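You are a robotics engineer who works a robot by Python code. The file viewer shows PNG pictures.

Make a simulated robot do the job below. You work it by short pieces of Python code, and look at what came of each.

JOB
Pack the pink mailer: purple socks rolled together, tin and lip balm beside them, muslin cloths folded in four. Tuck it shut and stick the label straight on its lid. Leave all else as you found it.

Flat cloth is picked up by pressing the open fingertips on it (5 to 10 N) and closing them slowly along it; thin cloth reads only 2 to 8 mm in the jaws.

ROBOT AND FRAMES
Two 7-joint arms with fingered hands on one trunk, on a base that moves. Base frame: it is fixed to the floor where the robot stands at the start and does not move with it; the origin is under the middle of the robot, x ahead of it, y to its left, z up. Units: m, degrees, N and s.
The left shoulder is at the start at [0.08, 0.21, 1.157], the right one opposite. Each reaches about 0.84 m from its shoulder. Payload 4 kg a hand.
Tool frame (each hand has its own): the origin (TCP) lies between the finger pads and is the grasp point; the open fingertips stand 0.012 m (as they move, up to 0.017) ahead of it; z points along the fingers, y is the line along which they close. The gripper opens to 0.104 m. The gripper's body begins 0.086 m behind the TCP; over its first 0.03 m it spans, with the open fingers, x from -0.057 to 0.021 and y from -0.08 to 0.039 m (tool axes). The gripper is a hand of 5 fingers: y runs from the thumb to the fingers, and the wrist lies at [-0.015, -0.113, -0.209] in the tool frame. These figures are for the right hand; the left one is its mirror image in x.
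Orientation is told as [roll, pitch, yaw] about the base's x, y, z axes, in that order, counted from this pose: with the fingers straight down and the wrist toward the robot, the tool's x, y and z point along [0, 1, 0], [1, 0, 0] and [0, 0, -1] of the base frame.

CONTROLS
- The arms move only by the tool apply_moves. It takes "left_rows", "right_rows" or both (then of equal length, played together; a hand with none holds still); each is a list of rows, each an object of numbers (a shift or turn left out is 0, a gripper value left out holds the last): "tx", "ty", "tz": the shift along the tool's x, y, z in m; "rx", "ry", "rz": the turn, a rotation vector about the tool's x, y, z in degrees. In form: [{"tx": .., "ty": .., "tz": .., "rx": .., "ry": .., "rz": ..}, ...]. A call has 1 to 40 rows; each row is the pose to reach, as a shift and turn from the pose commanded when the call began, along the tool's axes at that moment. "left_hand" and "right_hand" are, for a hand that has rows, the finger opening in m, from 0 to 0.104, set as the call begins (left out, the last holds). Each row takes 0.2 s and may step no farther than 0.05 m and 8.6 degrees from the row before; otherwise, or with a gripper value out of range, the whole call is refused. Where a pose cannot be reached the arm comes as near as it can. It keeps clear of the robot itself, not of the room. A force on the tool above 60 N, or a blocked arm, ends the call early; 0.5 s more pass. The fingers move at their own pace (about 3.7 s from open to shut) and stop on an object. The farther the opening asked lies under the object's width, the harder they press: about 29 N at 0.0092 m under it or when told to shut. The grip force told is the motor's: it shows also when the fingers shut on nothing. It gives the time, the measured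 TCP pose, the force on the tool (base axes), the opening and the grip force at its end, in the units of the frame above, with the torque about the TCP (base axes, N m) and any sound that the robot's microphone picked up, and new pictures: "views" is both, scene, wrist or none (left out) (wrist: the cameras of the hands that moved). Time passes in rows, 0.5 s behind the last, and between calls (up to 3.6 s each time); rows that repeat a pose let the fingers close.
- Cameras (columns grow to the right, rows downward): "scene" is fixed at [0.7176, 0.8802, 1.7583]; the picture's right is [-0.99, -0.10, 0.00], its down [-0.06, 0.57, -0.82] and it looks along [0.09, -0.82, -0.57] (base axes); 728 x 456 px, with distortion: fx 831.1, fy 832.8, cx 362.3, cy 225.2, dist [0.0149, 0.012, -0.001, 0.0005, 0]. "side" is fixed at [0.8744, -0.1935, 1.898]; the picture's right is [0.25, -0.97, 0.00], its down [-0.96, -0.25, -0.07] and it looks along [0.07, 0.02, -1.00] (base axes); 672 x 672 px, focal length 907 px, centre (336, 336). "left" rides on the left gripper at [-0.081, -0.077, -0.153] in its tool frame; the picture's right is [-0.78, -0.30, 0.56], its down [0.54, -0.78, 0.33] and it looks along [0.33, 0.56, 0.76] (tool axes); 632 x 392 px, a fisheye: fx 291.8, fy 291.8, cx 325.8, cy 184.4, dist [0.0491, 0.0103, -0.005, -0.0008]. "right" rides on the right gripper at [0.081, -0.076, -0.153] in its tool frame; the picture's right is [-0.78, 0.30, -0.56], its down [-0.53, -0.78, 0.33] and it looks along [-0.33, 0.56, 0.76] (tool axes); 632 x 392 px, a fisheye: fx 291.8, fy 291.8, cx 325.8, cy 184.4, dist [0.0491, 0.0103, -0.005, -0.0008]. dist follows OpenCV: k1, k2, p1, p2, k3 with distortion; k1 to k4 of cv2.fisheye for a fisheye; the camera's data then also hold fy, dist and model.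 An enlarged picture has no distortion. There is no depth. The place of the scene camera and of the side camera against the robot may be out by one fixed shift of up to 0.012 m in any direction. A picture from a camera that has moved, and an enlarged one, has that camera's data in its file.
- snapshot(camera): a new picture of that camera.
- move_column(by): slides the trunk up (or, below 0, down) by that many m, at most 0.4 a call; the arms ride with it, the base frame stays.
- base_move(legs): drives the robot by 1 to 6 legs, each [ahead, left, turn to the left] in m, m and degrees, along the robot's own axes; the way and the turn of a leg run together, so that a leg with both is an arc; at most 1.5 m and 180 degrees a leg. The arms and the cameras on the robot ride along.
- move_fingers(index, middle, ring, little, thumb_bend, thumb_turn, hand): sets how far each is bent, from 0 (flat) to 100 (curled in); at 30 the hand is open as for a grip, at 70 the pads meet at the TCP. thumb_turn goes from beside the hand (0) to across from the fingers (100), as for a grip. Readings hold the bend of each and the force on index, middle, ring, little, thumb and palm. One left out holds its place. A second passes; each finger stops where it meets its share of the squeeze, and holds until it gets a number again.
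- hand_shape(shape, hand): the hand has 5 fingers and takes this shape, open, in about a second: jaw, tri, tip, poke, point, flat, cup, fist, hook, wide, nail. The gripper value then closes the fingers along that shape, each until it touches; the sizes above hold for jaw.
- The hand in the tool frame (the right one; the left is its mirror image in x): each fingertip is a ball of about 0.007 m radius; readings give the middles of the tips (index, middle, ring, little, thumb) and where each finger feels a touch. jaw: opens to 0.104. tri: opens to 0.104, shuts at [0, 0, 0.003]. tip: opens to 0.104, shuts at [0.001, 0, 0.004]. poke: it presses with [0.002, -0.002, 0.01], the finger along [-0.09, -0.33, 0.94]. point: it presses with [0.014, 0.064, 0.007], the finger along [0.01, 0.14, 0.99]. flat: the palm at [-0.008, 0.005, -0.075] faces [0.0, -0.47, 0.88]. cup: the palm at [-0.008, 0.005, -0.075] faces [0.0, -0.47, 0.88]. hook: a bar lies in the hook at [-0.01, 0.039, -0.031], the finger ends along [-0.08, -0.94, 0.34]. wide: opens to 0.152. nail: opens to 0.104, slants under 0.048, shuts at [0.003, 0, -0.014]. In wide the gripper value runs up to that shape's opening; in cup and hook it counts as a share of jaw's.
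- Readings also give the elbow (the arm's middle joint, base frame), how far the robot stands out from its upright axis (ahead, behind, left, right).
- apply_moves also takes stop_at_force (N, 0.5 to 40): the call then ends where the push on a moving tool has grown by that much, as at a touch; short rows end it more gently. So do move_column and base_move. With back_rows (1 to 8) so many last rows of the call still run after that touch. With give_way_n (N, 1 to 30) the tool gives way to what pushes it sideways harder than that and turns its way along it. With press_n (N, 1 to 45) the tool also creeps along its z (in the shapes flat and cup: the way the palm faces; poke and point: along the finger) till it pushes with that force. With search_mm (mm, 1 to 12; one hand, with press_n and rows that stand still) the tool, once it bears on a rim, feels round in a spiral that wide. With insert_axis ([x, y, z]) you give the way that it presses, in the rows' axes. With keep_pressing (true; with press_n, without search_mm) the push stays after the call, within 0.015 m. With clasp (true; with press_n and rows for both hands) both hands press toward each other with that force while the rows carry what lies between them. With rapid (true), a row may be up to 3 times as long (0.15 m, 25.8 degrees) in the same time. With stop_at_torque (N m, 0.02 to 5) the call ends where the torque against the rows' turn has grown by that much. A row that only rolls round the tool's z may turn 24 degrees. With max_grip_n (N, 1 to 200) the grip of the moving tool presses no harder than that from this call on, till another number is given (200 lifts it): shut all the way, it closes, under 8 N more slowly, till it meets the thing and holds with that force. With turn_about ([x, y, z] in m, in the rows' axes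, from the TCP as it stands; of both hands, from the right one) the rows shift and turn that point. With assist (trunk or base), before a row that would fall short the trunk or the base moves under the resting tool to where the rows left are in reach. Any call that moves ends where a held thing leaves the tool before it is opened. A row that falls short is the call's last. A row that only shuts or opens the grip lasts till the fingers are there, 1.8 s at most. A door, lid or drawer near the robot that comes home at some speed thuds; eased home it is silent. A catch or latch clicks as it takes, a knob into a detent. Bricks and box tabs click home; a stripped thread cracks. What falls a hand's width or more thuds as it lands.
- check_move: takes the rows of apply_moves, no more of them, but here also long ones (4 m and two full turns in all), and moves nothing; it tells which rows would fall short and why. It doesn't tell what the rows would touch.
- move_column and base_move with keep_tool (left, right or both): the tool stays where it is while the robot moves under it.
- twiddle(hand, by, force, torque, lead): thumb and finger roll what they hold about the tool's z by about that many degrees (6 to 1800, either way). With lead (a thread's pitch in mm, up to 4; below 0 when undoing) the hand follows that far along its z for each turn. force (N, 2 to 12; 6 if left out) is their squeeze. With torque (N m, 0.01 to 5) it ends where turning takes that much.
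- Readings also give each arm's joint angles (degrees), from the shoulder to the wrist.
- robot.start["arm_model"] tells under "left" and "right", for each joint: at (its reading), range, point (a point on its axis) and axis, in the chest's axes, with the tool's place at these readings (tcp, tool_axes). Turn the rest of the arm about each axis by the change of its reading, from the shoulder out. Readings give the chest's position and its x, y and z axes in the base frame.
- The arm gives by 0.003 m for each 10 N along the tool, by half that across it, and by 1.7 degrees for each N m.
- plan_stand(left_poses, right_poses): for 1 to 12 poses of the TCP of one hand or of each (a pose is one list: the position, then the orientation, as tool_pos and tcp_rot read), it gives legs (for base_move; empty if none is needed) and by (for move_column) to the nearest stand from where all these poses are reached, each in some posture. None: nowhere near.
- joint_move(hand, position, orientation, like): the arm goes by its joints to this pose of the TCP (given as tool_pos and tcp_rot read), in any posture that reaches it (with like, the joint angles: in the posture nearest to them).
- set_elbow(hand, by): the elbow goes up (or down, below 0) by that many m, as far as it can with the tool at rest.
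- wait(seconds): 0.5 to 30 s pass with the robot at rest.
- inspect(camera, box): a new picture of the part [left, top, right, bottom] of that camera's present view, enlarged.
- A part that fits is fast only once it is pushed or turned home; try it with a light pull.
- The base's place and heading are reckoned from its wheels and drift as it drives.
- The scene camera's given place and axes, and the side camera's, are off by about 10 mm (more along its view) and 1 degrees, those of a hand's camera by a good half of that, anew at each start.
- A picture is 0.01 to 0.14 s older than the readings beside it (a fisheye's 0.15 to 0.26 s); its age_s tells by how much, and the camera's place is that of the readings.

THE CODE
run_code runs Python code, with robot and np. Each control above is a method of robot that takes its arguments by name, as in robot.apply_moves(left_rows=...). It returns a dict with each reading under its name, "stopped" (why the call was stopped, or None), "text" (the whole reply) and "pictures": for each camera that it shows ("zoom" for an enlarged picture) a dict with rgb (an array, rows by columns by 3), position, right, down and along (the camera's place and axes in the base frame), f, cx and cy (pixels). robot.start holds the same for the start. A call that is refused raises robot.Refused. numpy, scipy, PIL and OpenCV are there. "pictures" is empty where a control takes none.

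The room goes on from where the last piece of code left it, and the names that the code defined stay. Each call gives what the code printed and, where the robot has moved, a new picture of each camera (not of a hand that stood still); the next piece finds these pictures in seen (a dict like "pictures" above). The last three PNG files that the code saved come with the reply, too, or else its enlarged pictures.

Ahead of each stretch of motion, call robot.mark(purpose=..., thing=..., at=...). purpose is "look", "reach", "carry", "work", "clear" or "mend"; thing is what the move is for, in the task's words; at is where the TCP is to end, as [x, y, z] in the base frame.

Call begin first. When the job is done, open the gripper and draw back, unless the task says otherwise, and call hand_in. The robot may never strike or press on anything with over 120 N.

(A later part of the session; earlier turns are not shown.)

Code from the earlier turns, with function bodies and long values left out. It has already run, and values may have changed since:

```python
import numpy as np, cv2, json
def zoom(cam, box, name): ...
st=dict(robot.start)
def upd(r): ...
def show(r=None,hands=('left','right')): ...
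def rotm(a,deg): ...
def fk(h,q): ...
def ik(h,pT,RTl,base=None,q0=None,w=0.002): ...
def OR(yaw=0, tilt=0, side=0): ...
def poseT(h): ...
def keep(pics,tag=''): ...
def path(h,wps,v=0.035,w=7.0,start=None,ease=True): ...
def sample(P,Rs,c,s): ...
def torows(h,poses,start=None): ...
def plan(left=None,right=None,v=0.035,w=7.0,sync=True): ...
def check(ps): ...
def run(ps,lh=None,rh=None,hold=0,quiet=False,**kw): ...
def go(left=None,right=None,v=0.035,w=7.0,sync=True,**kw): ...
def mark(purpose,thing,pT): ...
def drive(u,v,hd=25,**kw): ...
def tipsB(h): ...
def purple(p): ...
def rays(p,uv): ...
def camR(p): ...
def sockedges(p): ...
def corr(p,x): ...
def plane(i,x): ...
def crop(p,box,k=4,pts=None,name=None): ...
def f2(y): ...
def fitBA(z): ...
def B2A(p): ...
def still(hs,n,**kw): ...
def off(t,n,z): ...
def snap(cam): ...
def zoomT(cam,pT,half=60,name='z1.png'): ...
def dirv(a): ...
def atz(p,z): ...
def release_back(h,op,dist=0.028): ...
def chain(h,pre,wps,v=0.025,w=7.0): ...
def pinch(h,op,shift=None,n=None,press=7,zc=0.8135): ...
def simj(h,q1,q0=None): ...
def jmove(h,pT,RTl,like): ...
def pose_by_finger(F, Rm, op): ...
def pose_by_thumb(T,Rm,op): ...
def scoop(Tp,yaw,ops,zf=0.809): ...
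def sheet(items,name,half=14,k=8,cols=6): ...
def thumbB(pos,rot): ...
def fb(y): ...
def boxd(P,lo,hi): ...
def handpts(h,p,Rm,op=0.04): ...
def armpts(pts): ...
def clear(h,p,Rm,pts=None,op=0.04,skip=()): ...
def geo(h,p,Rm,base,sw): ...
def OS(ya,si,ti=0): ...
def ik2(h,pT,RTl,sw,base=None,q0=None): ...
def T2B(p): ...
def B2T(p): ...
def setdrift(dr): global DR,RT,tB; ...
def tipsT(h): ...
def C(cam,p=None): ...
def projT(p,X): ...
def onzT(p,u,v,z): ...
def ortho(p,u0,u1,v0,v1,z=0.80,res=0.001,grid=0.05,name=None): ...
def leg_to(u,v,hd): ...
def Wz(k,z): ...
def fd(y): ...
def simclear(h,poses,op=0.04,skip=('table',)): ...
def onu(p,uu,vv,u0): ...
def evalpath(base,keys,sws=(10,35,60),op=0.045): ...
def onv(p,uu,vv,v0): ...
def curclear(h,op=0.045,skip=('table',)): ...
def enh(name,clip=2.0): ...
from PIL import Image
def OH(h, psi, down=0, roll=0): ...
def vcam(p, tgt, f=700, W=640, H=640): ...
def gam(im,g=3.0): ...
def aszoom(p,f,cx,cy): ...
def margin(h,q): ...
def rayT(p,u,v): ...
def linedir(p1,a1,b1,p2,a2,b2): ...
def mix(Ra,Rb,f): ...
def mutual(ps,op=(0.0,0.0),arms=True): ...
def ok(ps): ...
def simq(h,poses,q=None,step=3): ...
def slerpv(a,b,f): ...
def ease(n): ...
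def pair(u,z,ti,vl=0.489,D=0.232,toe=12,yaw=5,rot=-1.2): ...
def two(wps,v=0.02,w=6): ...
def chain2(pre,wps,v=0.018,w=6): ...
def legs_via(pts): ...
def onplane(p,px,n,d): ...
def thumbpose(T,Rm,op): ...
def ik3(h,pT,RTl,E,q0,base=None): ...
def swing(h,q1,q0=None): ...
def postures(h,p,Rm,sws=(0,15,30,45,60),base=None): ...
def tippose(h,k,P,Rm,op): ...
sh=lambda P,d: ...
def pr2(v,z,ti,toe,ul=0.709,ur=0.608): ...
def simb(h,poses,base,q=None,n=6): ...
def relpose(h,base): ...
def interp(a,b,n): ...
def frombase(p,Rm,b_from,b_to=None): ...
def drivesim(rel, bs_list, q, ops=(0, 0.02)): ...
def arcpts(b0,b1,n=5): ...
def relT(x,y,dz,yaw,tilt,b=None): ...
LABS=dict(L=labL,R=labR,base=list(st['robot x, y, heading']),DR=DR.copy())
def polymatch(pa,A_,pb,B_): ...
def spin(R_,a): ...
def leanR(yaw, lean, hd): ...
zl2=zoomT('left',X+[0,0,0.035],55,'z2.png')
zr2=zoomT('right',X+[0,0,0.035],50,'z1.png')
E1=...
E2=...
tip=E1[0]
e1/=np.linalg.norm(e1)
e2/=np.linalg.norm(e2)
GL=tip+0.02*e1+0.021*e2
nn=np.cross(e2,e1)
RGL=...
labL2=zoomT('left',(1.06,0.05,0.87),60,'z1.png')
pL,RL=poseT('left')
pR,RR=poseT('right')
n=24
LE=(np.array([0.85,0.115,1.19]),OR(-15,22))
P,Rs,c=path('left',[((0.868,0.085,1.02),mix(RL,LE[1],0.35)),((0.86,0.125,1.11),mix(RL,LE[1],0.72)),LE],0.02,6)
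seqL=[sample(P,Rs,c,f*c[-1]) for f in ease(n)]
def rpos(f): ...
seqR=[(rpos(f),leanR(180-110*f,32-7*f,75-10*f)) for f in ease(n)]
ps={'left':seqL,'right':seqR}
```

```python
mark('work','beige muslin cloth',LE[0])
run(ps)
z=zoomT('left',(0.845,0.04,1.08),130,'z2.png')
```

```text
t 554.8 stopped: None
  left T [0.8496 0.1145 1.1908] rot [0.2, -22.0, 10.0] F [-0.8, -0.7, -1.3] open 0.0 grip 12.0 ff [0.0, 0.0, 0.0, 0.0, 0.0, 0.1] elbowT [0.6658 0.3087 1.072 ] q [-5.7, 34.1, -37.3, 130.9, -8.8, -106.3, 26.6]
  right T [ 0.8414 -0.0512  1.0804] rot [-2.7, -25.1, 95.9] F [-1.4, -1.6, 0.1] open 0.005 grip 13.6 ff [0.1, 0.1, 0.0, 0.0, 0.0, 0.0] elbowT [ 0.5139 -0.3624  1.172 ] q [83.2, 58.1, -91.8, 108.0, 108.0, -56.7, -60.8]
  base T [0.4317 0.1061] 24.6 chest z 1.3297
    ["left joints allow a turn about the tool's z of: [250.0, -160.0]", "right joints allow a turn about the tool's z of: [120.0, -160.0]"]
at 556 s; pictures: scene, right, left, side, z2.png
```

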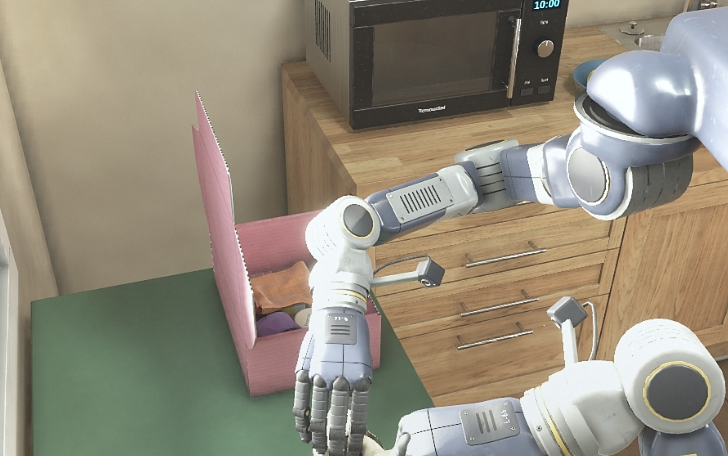

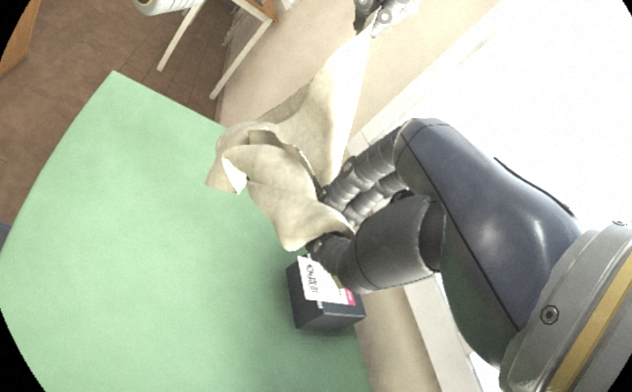

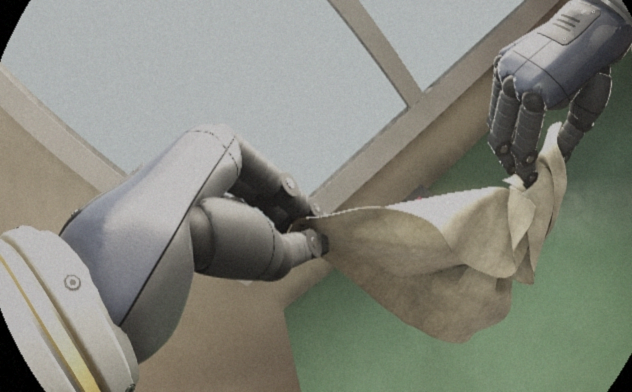

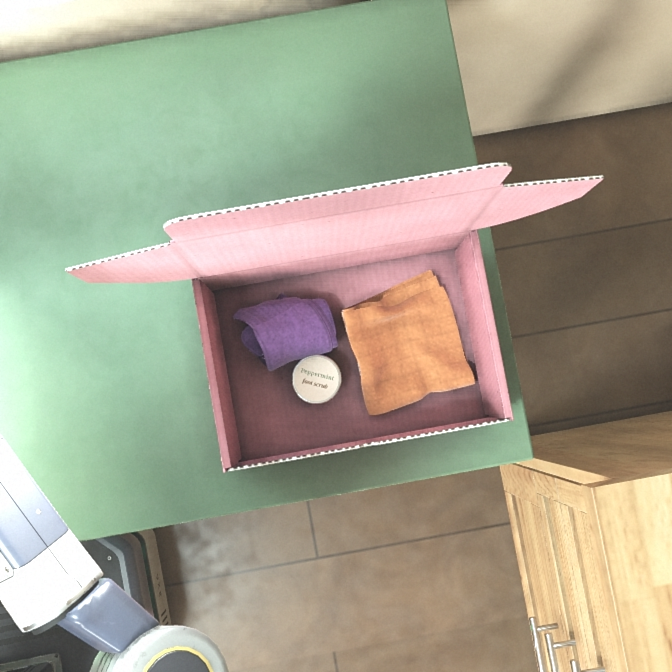

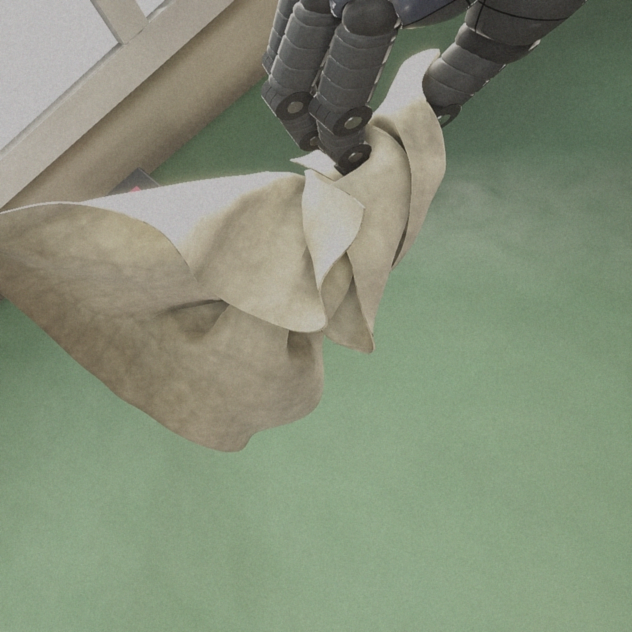

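```python
pR,RR=poseT('right')
ps={'right':[(pR+np.array([0,-0.002,0.001])*(i+1),RR) for i in range(3)]}
ps['right']=chain('right',ps['right'],[(pR+np.array([0.0,-0.025,0.02]),RR),(pR+np.array([0.0,-0.05,0.015]),mix(RR,OH('right',100,5),0.2))],v=0.012,w=4)
print(len(ps['right']),simclear('right',ps['right'],0.04,()))
if ok(ps):
    mark('clear','beige muslin cloth',ps['right'][-1][0]); run(ps,rh=0.042)
    r=upd(robot.set_elbow(hand='right',by=-0.13)); show(r,['right'])
```

```text
11 (0.055, 'wingL', 44)
t 559.2 stopped: None
  right T [ 0.8412 -0.1005  1.095 ] rot [17.0, -28.1, 81.2] F [-0.7, -1.6, -0.7] open 0.0428 grip 0.1 ff [0.0, 0.0, 0.0, 0.0, 0.0, 0.1] elbowT [ 0.5028 -0.365   1.176 ] q [85.7, 59.3, -87.9, 97.5, 121.7, -66.5, -56.5]
  base T [0.4317 0.1061] 24.6 chest z 1.3297
    ["right joints allow a turn about the tool's z of: [50.0, -140.0]"]
t 561.4 stopped: None
  right T [ 0.8413 -0.0998  1.0954] rot [17.2, -28.1, 81.1] F [-2.1, -2.3, -0.5] open 0.0428 grip 0.1 ff [0.0, 0.0, 0.1, 0.0, 0.0, 0.0] elbowT [ 0.5581 -0.2097  1.053 ] q [57.6, 25.8, -31.0, 97.4, 86.0, -103.4, -47.5]
  base T [0.4317 0.1061] 24.6 chest z 1.3299
at 562 s; pictures: scene, right, side
```

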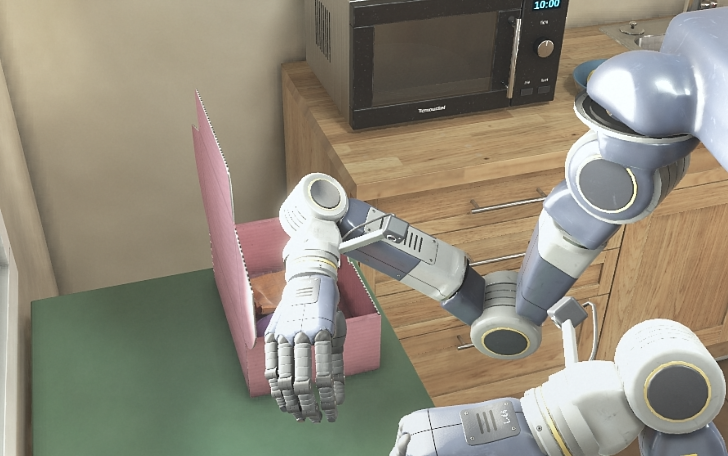

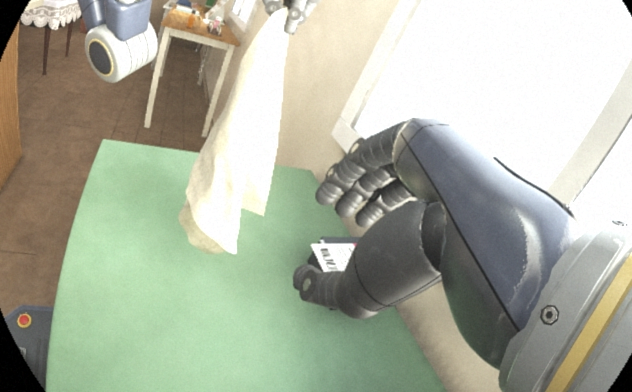

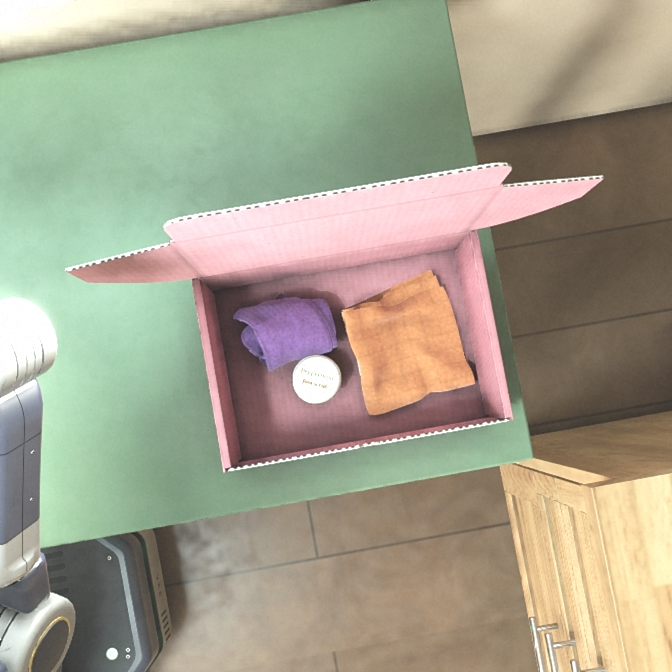

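```python
T0=np.array([0.85,0.11,0.98])
zr=zoomT('right',T0,75,'z1.png'); Image.fromarray(gam(zr['rgb'],2.2)).save('z1.png'); zl=zoomT('left',T0,85,'z2.png'); enh('z2.png')
v=vcam(snap('right'),T0+[0,0,0.03],f=650); Image.fromarray(gam(v['rgb'],2.2)).save('a.png')
```

```text
at 566 s; pictures: z1.png, z2.png, a.png
```

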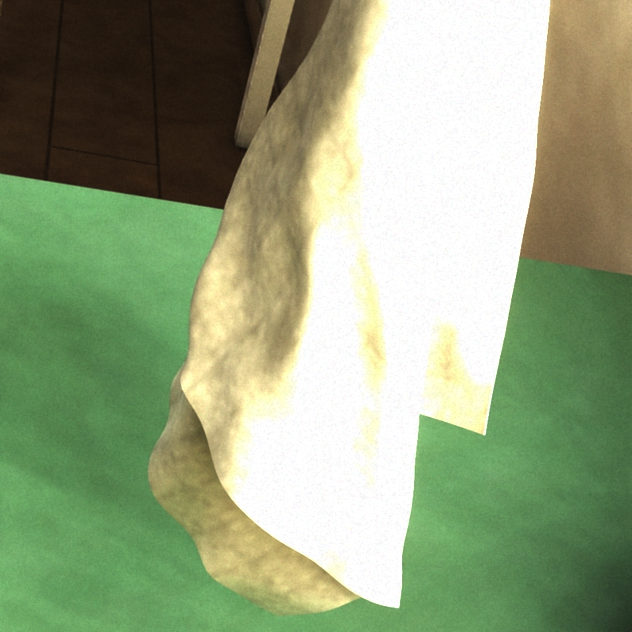

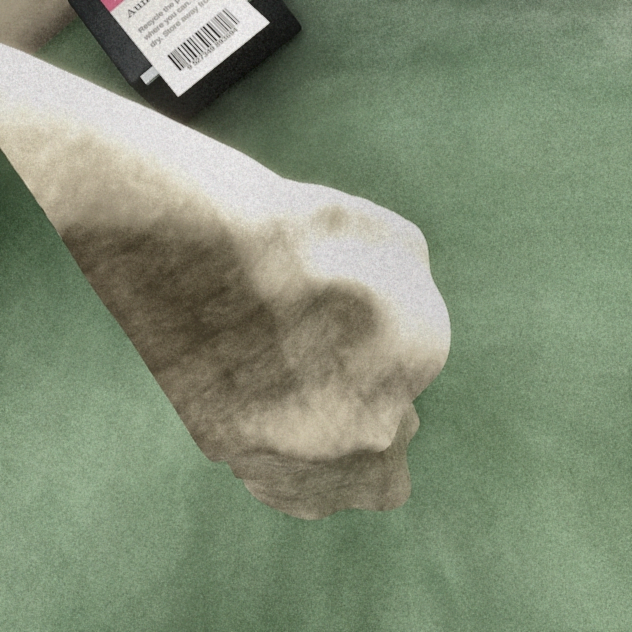

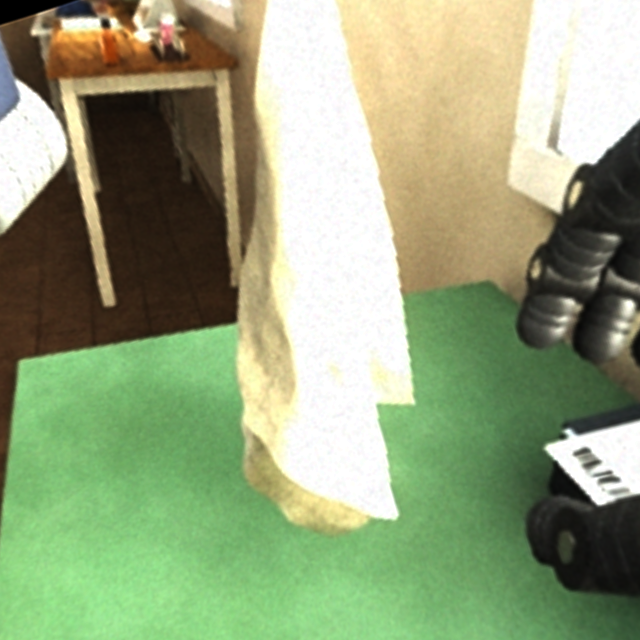

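```python
pL,RL=poseT('left'); zrA=zr; holdA=(pL.copy(),RL.copy())
for px in [(399,607),(485,434),(340,580),(280,540),(230,495),(185,390)]:
    o,d=rayT(zr,*px); b=(o-pL)@d; out=[]
    for Lk in(0.245,0.255,0.265):
        disc=b*b-((o-pL)@(o-pL)-Lk**2); out.append((o+d*(-b+np.sqrt(disc))).round(3) if disc>0 else None)
    print(px,'closest',round(np.linalg.norm(o+d*(-b)-pL),3),(o+d*(-b)).round(3),out)
print(o)
n=20; pR,RR=poseT('right'); LE2=(np.array([0.85,0.135,1.20]),OR(-100,22)); RS=(np.array([0.84,-0.035,0.975]),OH('right',95,8))
seqL=[(pL+(LE2[0]-pL)*f,OR(-15-85*f,22)) for f in ease(n)]
P,Rs,c=path('right',[((0.835,-0.07,1.03),mix(RR,RS[1],0.55)),RS],0.02,6); seqR=[sample(P,Rs,c,f*c[-1]) for f in ease(n)]
ps={'left':seqL,'right':seqR}; print(simq('left',seqL,step=5)); print(simq('right',seqR,step=4)); print(simclear('left',seqL,0.0,()),simclear('right',seqR,0.04,()),min(mutual(ps,(0,0.04)))); print(ok(ps))
```

```text
(399, 607) closest 0.241 [ 0.817 -0.062  1.031] [array([ 0.832, -0.036,  0.998]), array([ 0.845, -0.013,  0.97 ]), array([0.854, 0.003, 0.95 ])]
(485, 434) closest 0.2 [ 0.846 -0.016  1.039] [array([0.904, 0.081, 0.953]), array([0.91 , 0.092, 0.943]), array([0.917, 0.103, 0.934])]
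(340, 580) closest 0.237 [ 0.806 -0.053  1.029] [array([ 0.825, -0.014,  0.984]), array([0.834, 0.006, 0.96 ]), array([0.841, 0.021, 0.943])]
(280, 540) closest 0.231 [ 0.796 -0.04   1.028] [array([0.816, 0.013, 0.97 ]), array([0.822, 0.031, 0.951]), array([0.828, 0.045, 0.936])]
(230, 495) closest 0.225 [ 0.787 -0.028  1.029] [array([0.807, 0.04 , 0.961]), array([0.812, 0.056, 0.945]), array([0.816, 0.069, 0.931])]
(185, 390) closest 0.206 [0.779 0.    1.035] [array([0.801, 0.1  , 0.951]), array([0.804, 0.113, 0.94 ]), array([0.806, 0.126, 0.929])]
[ 0.7344 -0.2054  1.2073]
[[-4, 33, -36, 131, -6, -104, 25], [7, 32, -27, 130, 27, -96, 3], [13, 36, -20, 119, 55, -97, -17], [14, 43, -17, 104, 75, -104, -35], [12, 48, -17, 92, 84, -110, -46]]
[[57, 26, -31, 96, 86, -103, -47], [58, 20, -31, 92, 85, -101, -40], [59, 14, -30, 88, 85, -98, -34], [59, 9, -30, 84, 84, -95, -27], [60, 4, -29, 80, 84, -91, -21], [60, 1, -29, 78, 84, -88, -16]]
(0.195, 'sill', 44) (0.02, 'wingL', 44) (0.184, 0, 5)
True
at 566 s; pictures: scene, side
```

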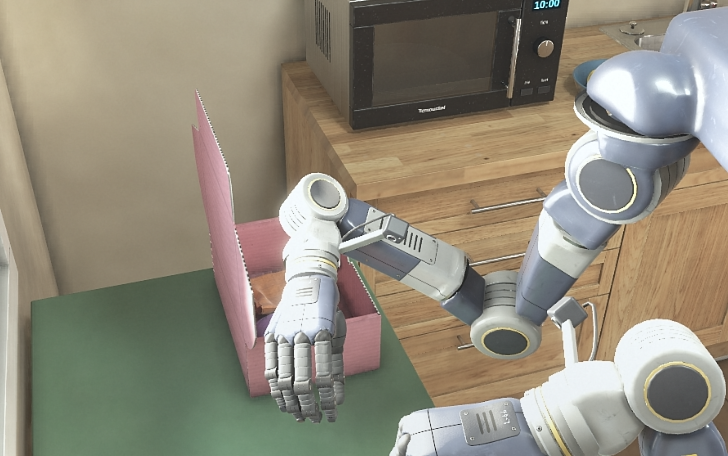

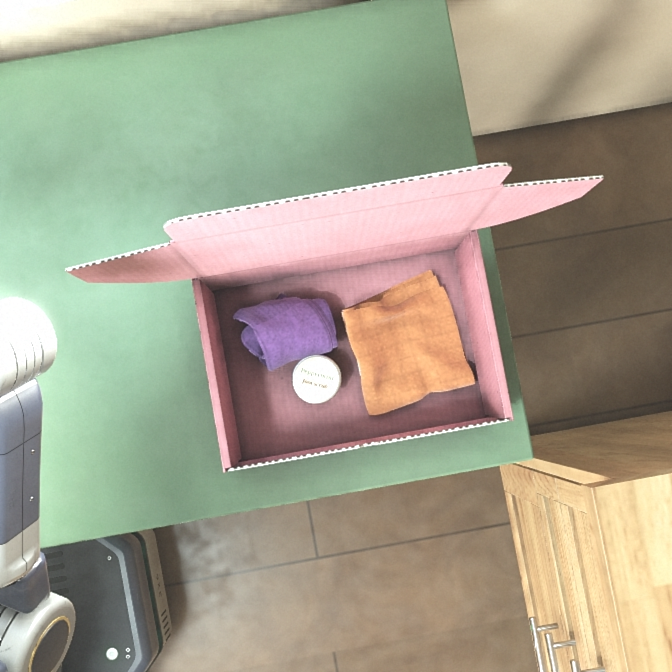

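```python
im=zl['rgb'].copy()
for px,col in [((399,607),(255,0,0)),((485,434),(0,0,255)),((290,612),(255,255,0)),((185,390),(255,0,255)),((150,480),(0,255,255))]:
    o,d=rayT(zr,*px)
    for z in np.arange(0.84,1.02,0.02):
        X=o+d*(z-o[2])/d[2]; u,v=projT(zl,X)[0]; cv2.circle(im,(int(u),int(v)),3,col,-1); cv2.putText(im,f'{z:.2f}',(int(u)+4,int(v)),0,0.35,col,1)
Image.fromarray(im).save('a.png')
z=C('right',zoom('right',[175,170,275,270],'z1.png')); Image.fromarray(gam(z['rgb'],4)).save('z1.png')
z=zoom('right',[215,0,315,100],'z2.png'); Image.fromarray(gam(z['rgb'],4)).save('z2.png')
```

```text
at 566 s; pictures: a.png, z1.png, z2.png
```

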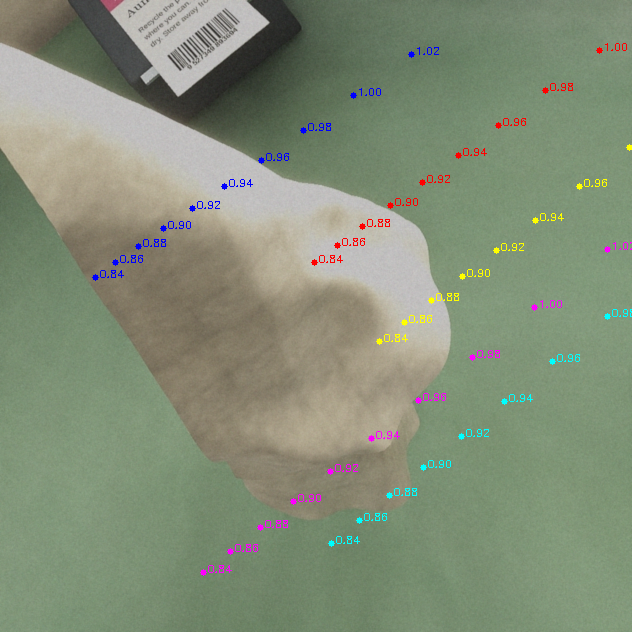

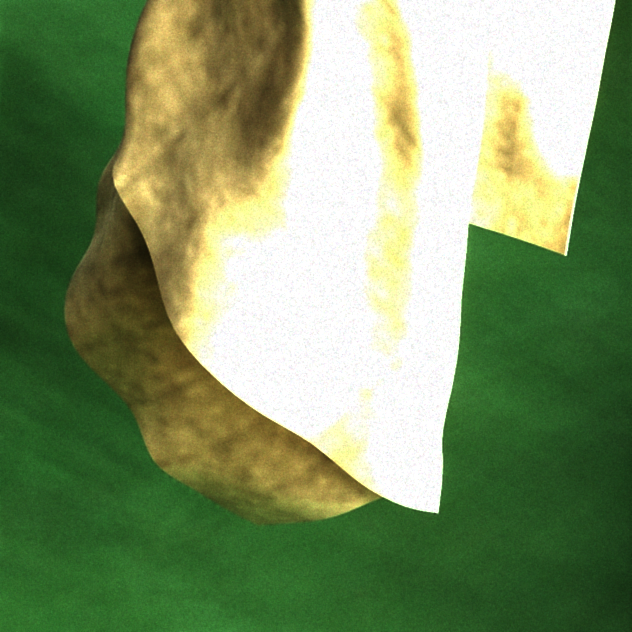

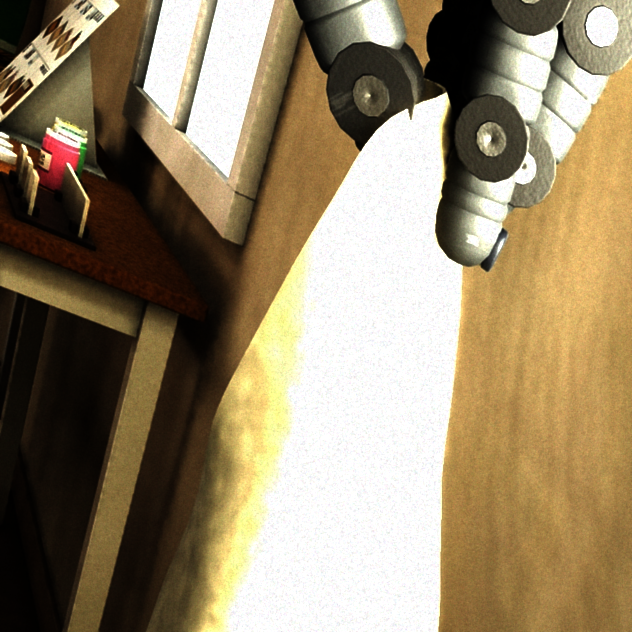

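```python
print({k:v for k,v in st.items() if 'trunk' in k or 'stands' in k})
n=20; LE2=(np.array([0.85,0.155,1.225]),OR(-95,24)); RS=(np.array([0.815,-0.02,0.985]),OH('right',88,8))
seqL=[(pL+(LE2[0]-pL)*f,OR(-15-80*f,22+2*f)) for f in ease(n)]
P,Rs,c=path('right',[((0.82,-0.055,1.04),mix(RR,RS[1],0.55)),RS],0.02,6); seqR=[sample(P,Rs,c,f*c[-1]) for f in ease(n)]
ps={'left':seqL,'right':seqR}; print(simq('left',seqL,step=5)); print(simq('right',seqR,step=4)); print(simclear('left',seqL,0.0,()),simclear('right',seqR,0.04,()),min(mutual(ps,(0,0.04)))); print(ok(ps))
```

```text
{'trunk travel left (down, up)': [-0.705, 0.135], 'stands out': [0.48, 0.27, 0.28, 0.45]}
[[-4, 34, -36, 131, -6, -104, 25], [7, 33, -26, 131, 26, -97, 5], [14, 37, -18, 121, 55, -99, -14], [15, 44, -14, 107, 76, -105, -31], [14, 49, -13, 95, 86, -111, -40]]
[[58, 25, -31, 96, 86, -103, -47], [59, 17, -30, 96, 85, -100, -39], [61, 9, -29, 95, 83, -98, -32], [62, 0, -28, 93, 81, -95, -26], [64, -8, -27, 91, 79, -91, -20], [65, -12, -26, 89, 78, -89, -16]]
(0.207, 'table', 43) (0.037, 'wingL', 44) (0.184, 0, 5)
True
at 566 s; pictures: scene, side
```

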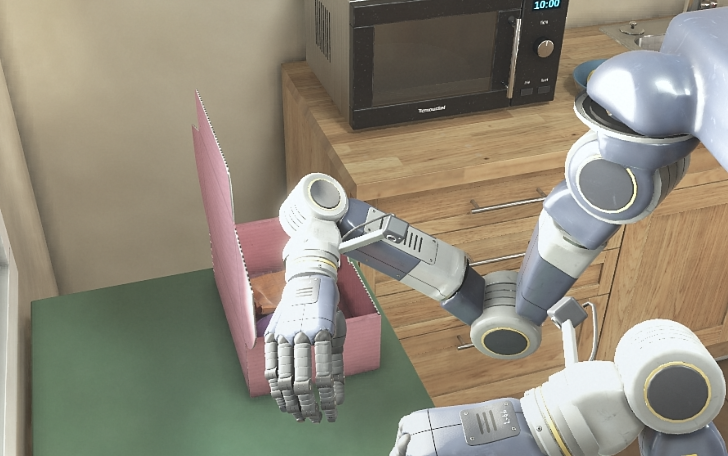

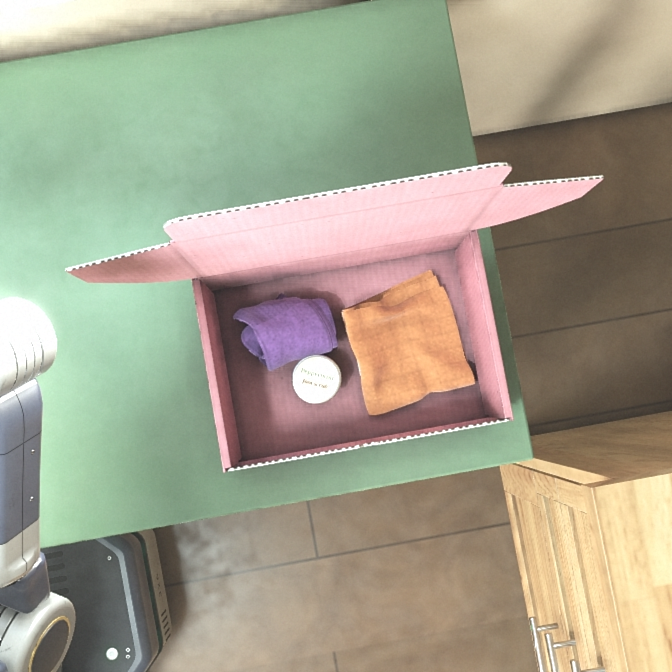

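```python
mark('reach','second corner of the beige muslin cloth',(0.82,0.10,0.98))
run(ps,rh=0.036,hold=3)
T0=np.array([0.85,0.14,1.0])
zr=zoomT('right',T0,115,'z1.png'); Image.fromarray(gam(zr['rgb'],2.2)).save('z1.png'); zl=zoomT('left',T0,85,'z2.png'); enh('z2.png')
v=vcam(zr,T0+[0,0,0.0],f=600); Image.fromarray(gam(v['rgb'],2.2)).save('a.png')
```

```text
t 570.8 stopped: None
  left T [0.8498 0.1557 1.2254] rot [-0.2, -24.1, -69.5] F [-1.3, -2.2, 0.1] open 0.0 grip 12.1 ff [0.0, 0.1, 0.0, 0.0, 0.0, 0.1] elbowT [0.7109 0.419  1.133 ] q [25.8, 52.4, -28.3, 96.1, 94.4, -102.0, -39.7]
  right T [ 0.8145 -0.0212  0.9844] rot [81.9, -0.1, 23.4] F [-1.3, -3.8, -1.4] open 0.0358 grip 0.1 ff [0.0, 0.1, 0.0, 0.0, 0.0, 0.0] elbowT [ 0.4635 -0.0371  1.041 ] q [63.8, -12.2, -24.5, 89.4, 78.6, -89.0, -16.7]
  base T [0.4317 0.1061] 24.6 chest z 1.3299
    ["left joints allow a turn about the tool's z of: [130.0, -200.0]", "right joints allow a turn about the tool's z of: [210.0, -90.0]"]
at 574 s; pictures: scene, right, left, side, z1.png, z2.png, a.png
```

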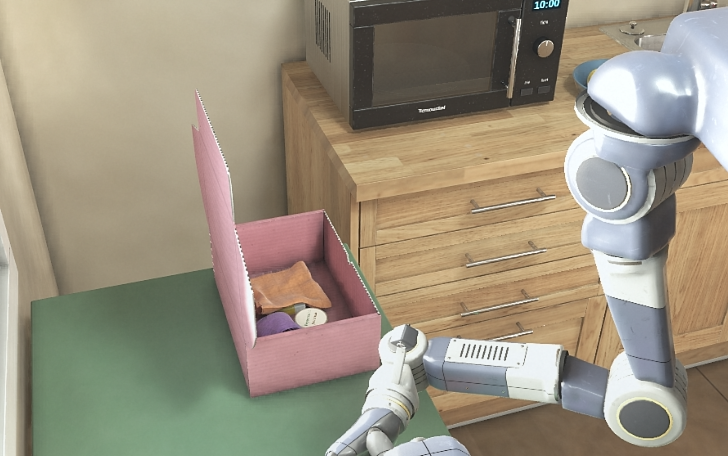

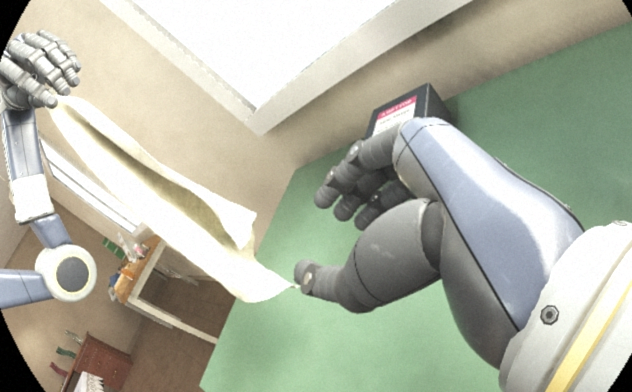

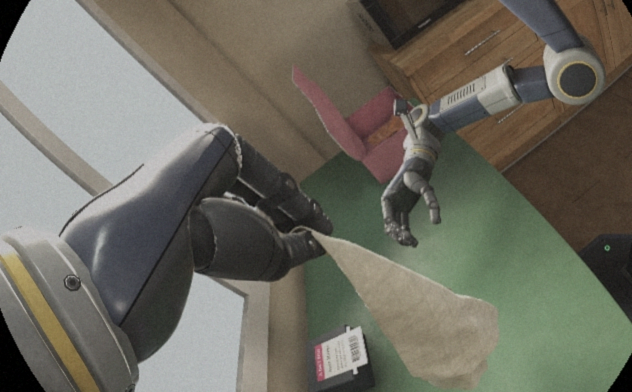

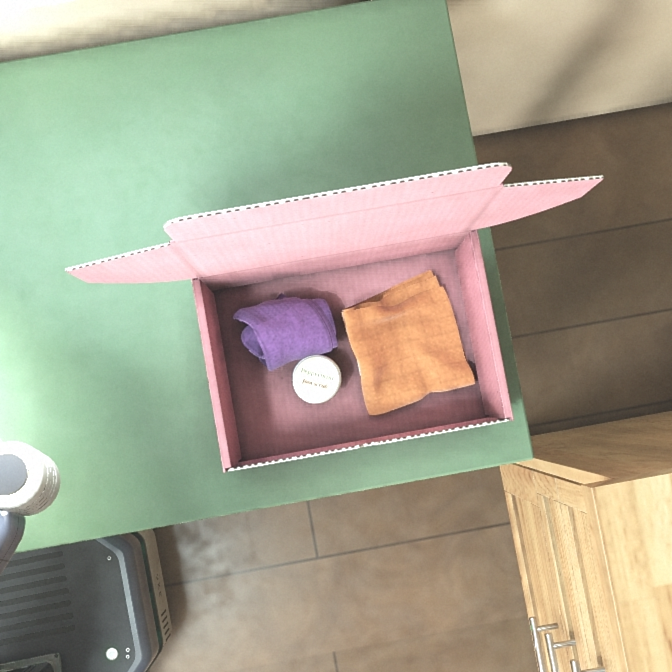

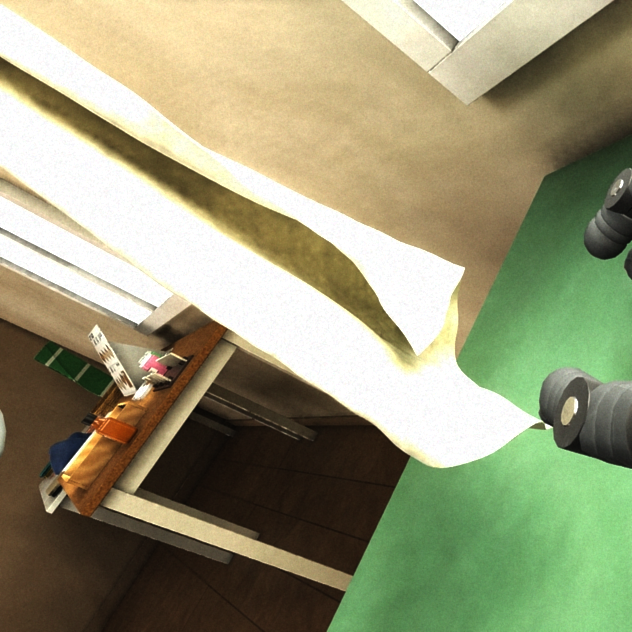

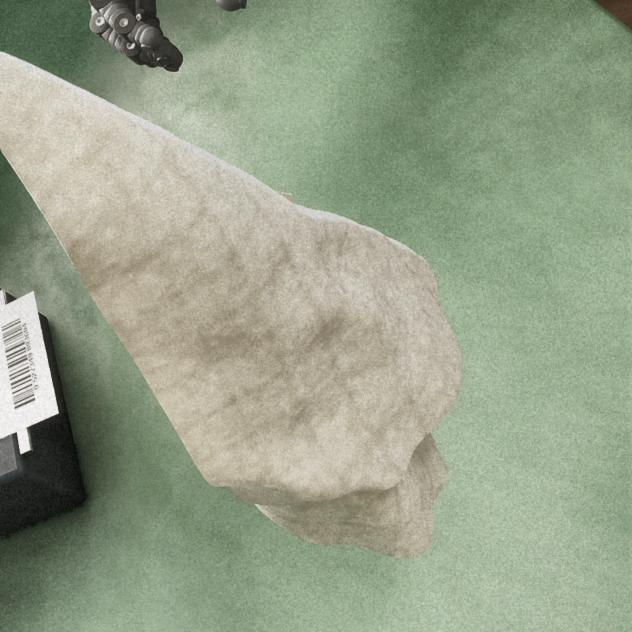

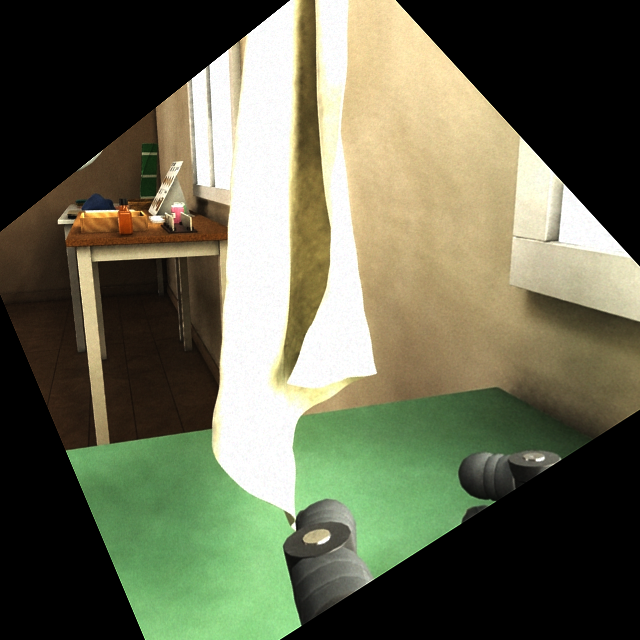

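```python
a=zoom('right',[195,195,305,305],'z1.png'); zrB=C('right',a); b=zoom('right',[40,80,150,190],'z2.png'); c_=zoom('right',[205,215,255,265],'z3.png')
Image.fromarray(gam(a['rgb'],3)).save('z1.png'); Image.fromarray(gam(b['rgb'],3)).save('z2.png'); Image.fromarray(gam(c_['rgb'],3)).save('z3.png')
```

```text
at 574 s; pictures: z1.png, z2.png, z3.png
```

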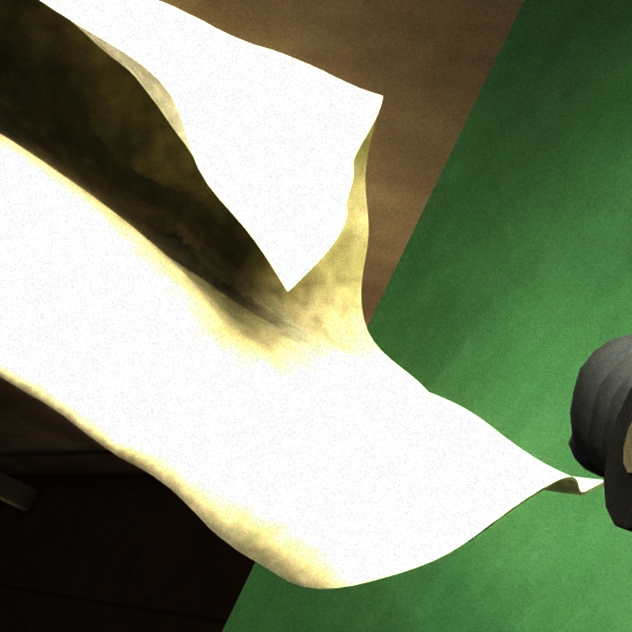

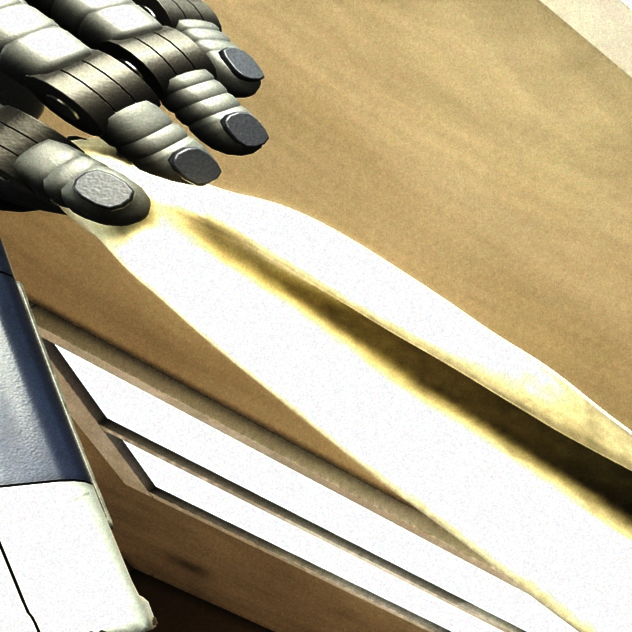

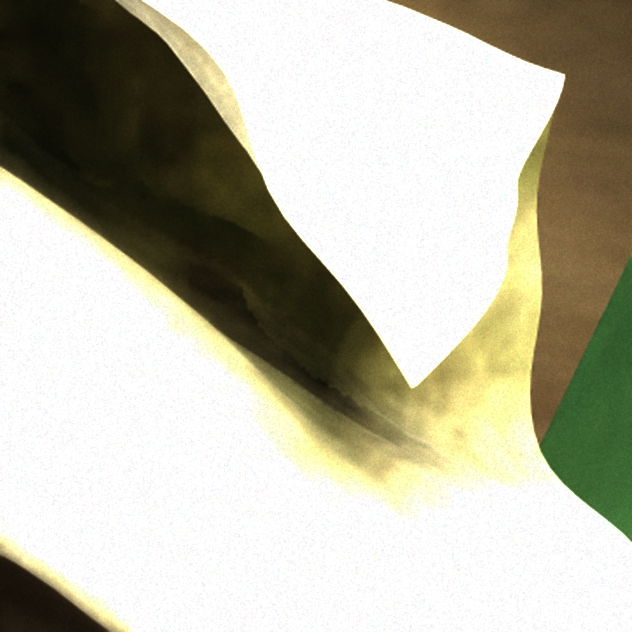

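```python
pL,RL=poseT('left')
def onsph(p,px,Lk,c=None):
    c=poseT('left')[0] if c is None else c
    o,d=rayT(p,*px); b=(o-c)@d; disc=b*b-((o-c)@(o-c)-Lk**2); return o+d*(-b+np.sqrt(disc))
zlB=zl
for px,Lk in [((205,482),0.255),((250,498),0.256),((330,500),0.26),((400,480),0.265),((460,370),0.275),((100,310),0.15)]: print('L',px,onsph(zl,px,Lk).round(3))
Q=rotm([0,0,1],-80)
def tri2(r1,r2):
    (o1,d1),(o2,d2)=r1,r2; A=np.stack([d1,-d2],1); t=np.linalg.lstsq(A,o2-o1,rcond=None)[0]; a,b=o1+d1*t[0],o2+d2*t[1]; return ((a+b)/2).round(3),round(np.linalg.norm(a-b),4)
def oldray(px): o,d=rayT(zrA,*px); return pL+Q@(o-holdA[0]),Q@d
print('O',tri2(oldray((399,607)),rayT(zrB,605,482)))
print('Q2 tip',tri2(oldray((485,434)),rayT(zrB,288,291)),'fold',tri2(oldray((485,434)),rayT(zrB,382,97)))
z=C('left',zoom('left',[385,345,445,392],'z2.png')); enh('z2.png',3)
```

```text
L (205, 482) [0.907 0.184 0.979]
L (250, 498) [0.893 0.193 0.976]
L (330, 500) [0.866 0.201 0.97 ]
L (400, 480) [0.84  0.202 0.965]
L (460, 370) [0.801 0.177 0.956]
L (100, 310) [0.885 0.16  1.08 ]
O (array([0.821, 0.104, 0.896]), np.float64(0.0024))
Q2 tip (array([0.822, 0.097, 0.986]), np.float64(0.0089)) fold (array([0.852, 0.089, 0.979]), np.float64(0.0186))
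at 574 s; pictures: z2.png
```

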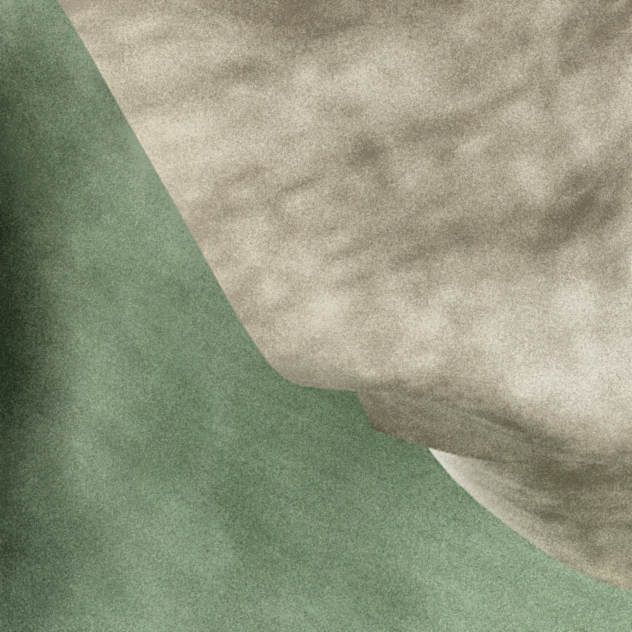

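```python
pL,RL=poseT('left'); n=18; HL=np.array([0.82,0.14,1.23])
seqL=[(pL+(HL-pL)*f,leanR(-95-75*f,24+24*f,-95+15*f)) for f in ease(n)]
print(np.abs(leanR(-95,24,-95)-RL).max(), seqL[-1][1].round(2))
ps={'left':seqL}; print(simq('left',seqL,step=4),simclear('left',seqL,0.0,()),min(mutual(ps,(0,0.04))))
if ok(ps):
    mark('work','beige muslin cloth',HL); run(ps,hold=4)
    T0=np.array([0.83,0.13,1.0])
    zr=zoomT('right',T0,115,'z1.png'); Image.fromarray(gam(zr['rgb'],2.2)).save('z1.png'); zl=zoomT('left',T0,100,'z2.png'); enh('z2.png')
    v=vcam(zr,T0+[0,0,0.0],f=600); Image.fromarray(gam(v['rgb'],2.2)).save('a.png')
```

```text
0.005350503809814375 [[ 0.12 -0.98  0.13]
 [-0.66 -0.17 -0.73]
 [ 0.74 -0.   -0.67]]
[[25, 53, -28, 95, 95, -102, -43], [23, 53, -27, 90, 102, -106, -60], [20, 54, -26, 87, 106, -111, -77], [22, 56, -31, 86, 111, -113, -95], [24, 60, -38, 88, 113, -113, -113], [25, 60, -38, 89, 113, -113, -115]] (0.172, 'sill', 44) (0.266, 0, 0)
t 578.6 stopped: None
  left T [0.8199 0.1397 1.23  ] rot [47.9, 0.0, -145.3] F [-1.9, -1.3, -0.4] open 0.0 grip 12.1 ff [0.0, 0.0, 0.0, 0.1, 0.1, 0.0] elbowT [0.7329 0.4705 1.2031] q [32.4, 67.2, -51.2, 89.4, 121.7, -104.7, -119.3]
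  base T [0.4317 0.1061] 24.6 chest z 1.3305
    ["left joints allow a turn about the tool's z of: [80.0, -250.0]"]
at 582 s; pictures: scene, left, side, z1.png, z2.png, a.png
```

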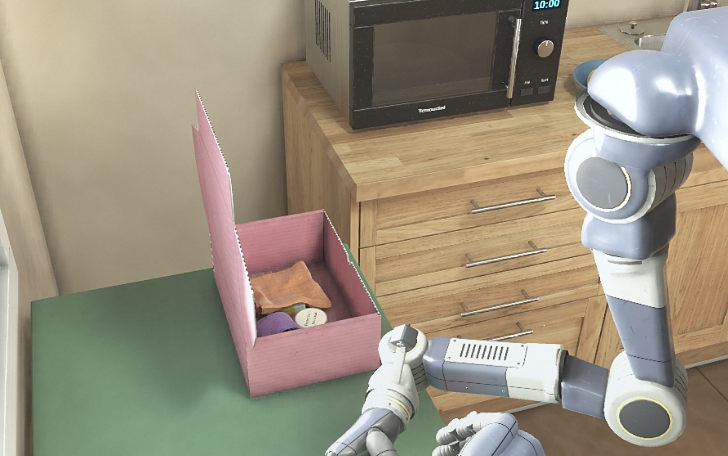

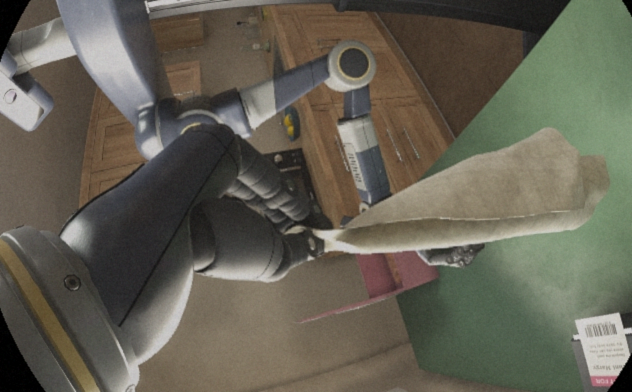

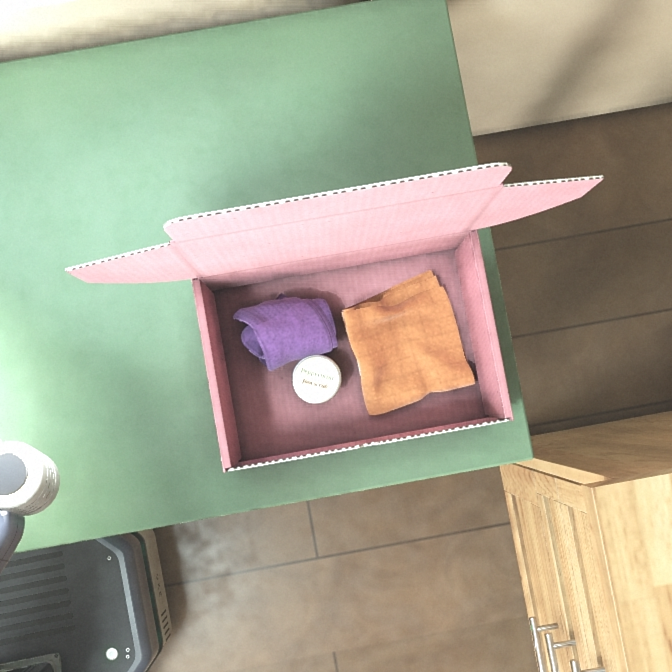

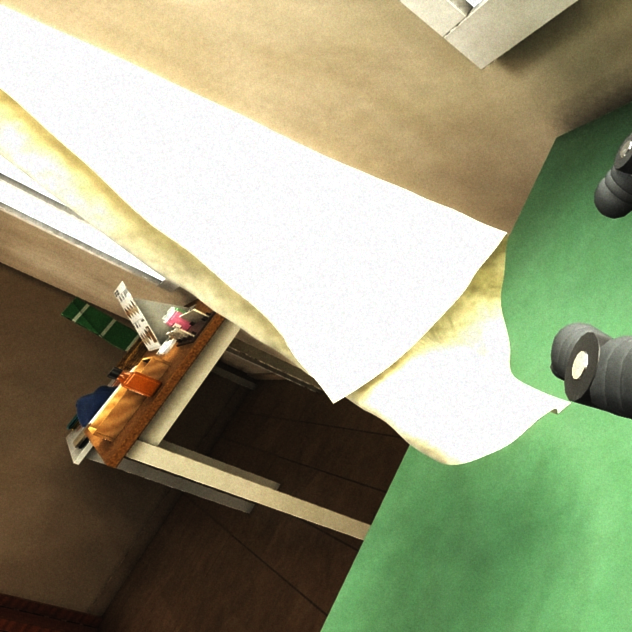

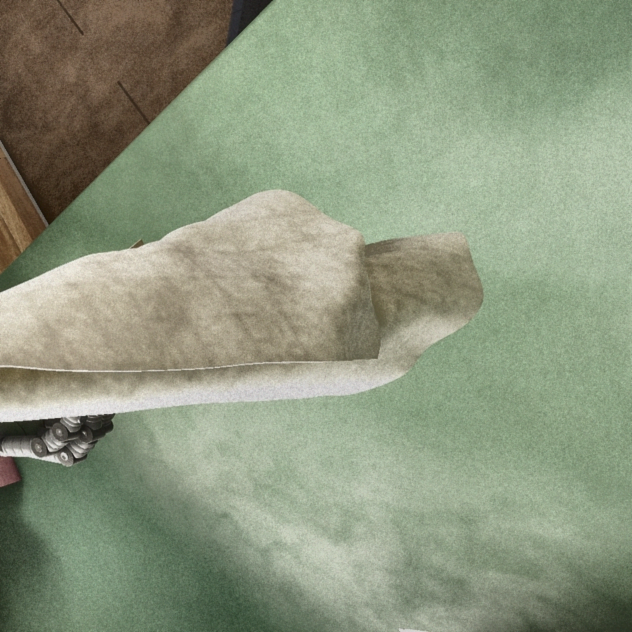

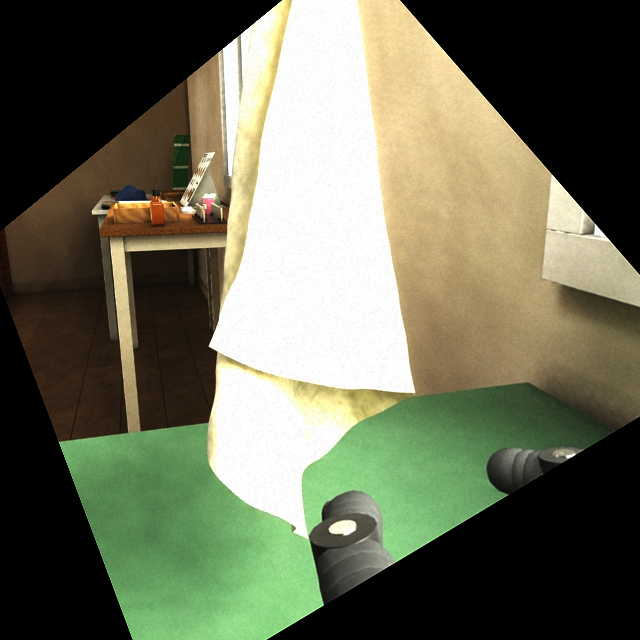

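```python
pL,RL=poseT('left'); pR,RR=poseT('right')
print('Q1',onsph(zl,(378,358),0.257).round(3)-pL,'e_in',onsph(zl,(362,235),0.262).round(3)-pL,onsph(zl,(280,190),0.25).round(3)-pL)
n=14; HL=np.array([0.77,0.10,1.23]); RS=(np.array([0.875,0.035,1.0]),OH('right',128,5))
seqL=[(pL+(HL-pL)*f,leanR(-170-22*f,48-5*f,-80-22*f)) for f in ease(n)]
P,Rs,c=path('right',[((0.865,-0.005,0.995),mix(RR,RS[1],0.6)),RS],0.02,6); seqR=[sample(P,Rs,c,f*c[-1]) for f in ease(n)]
ps={'left':seqL,'right':seqR}; print(simq('left',seqL,step=5)); print(simq('right',seqR,step=4)); print(simclear('left',seqL,0.0,()),simclear('right',seqR,0.04,()),min(mutual(ps,(0,0.04)))); print(ok(ps))
```

```text
Q1 [ 0.0511  0.0173 -0.251 ] e_in [ 0.0011  0.0393 -0.259 ] [-0.0309  0.0343 -0.246 ]
[[32, 67, -51, 89, 122, -105, -119], [27, 69, -53, 87, 124, -108, -121], [21, 72, -54, 85, 126, -111, -123], [19, 73, -55, 84, 126, -112, -124]]
[[63, -10, -26, 88, 80, -89, -16], [56, 5, -33, 76, 87, -88, -13], [45, 20, -36, 62, 97, -89, -15], [33, 30, -38, 50, 104, -92, -18], [31, 31, -38, 48, 105, -93, -19]]
(0.181, 'sill', 44) (0.031, 'wingL', 44) (0.234, 4, 4)
True
at 587 s; pictures: scene, side
```

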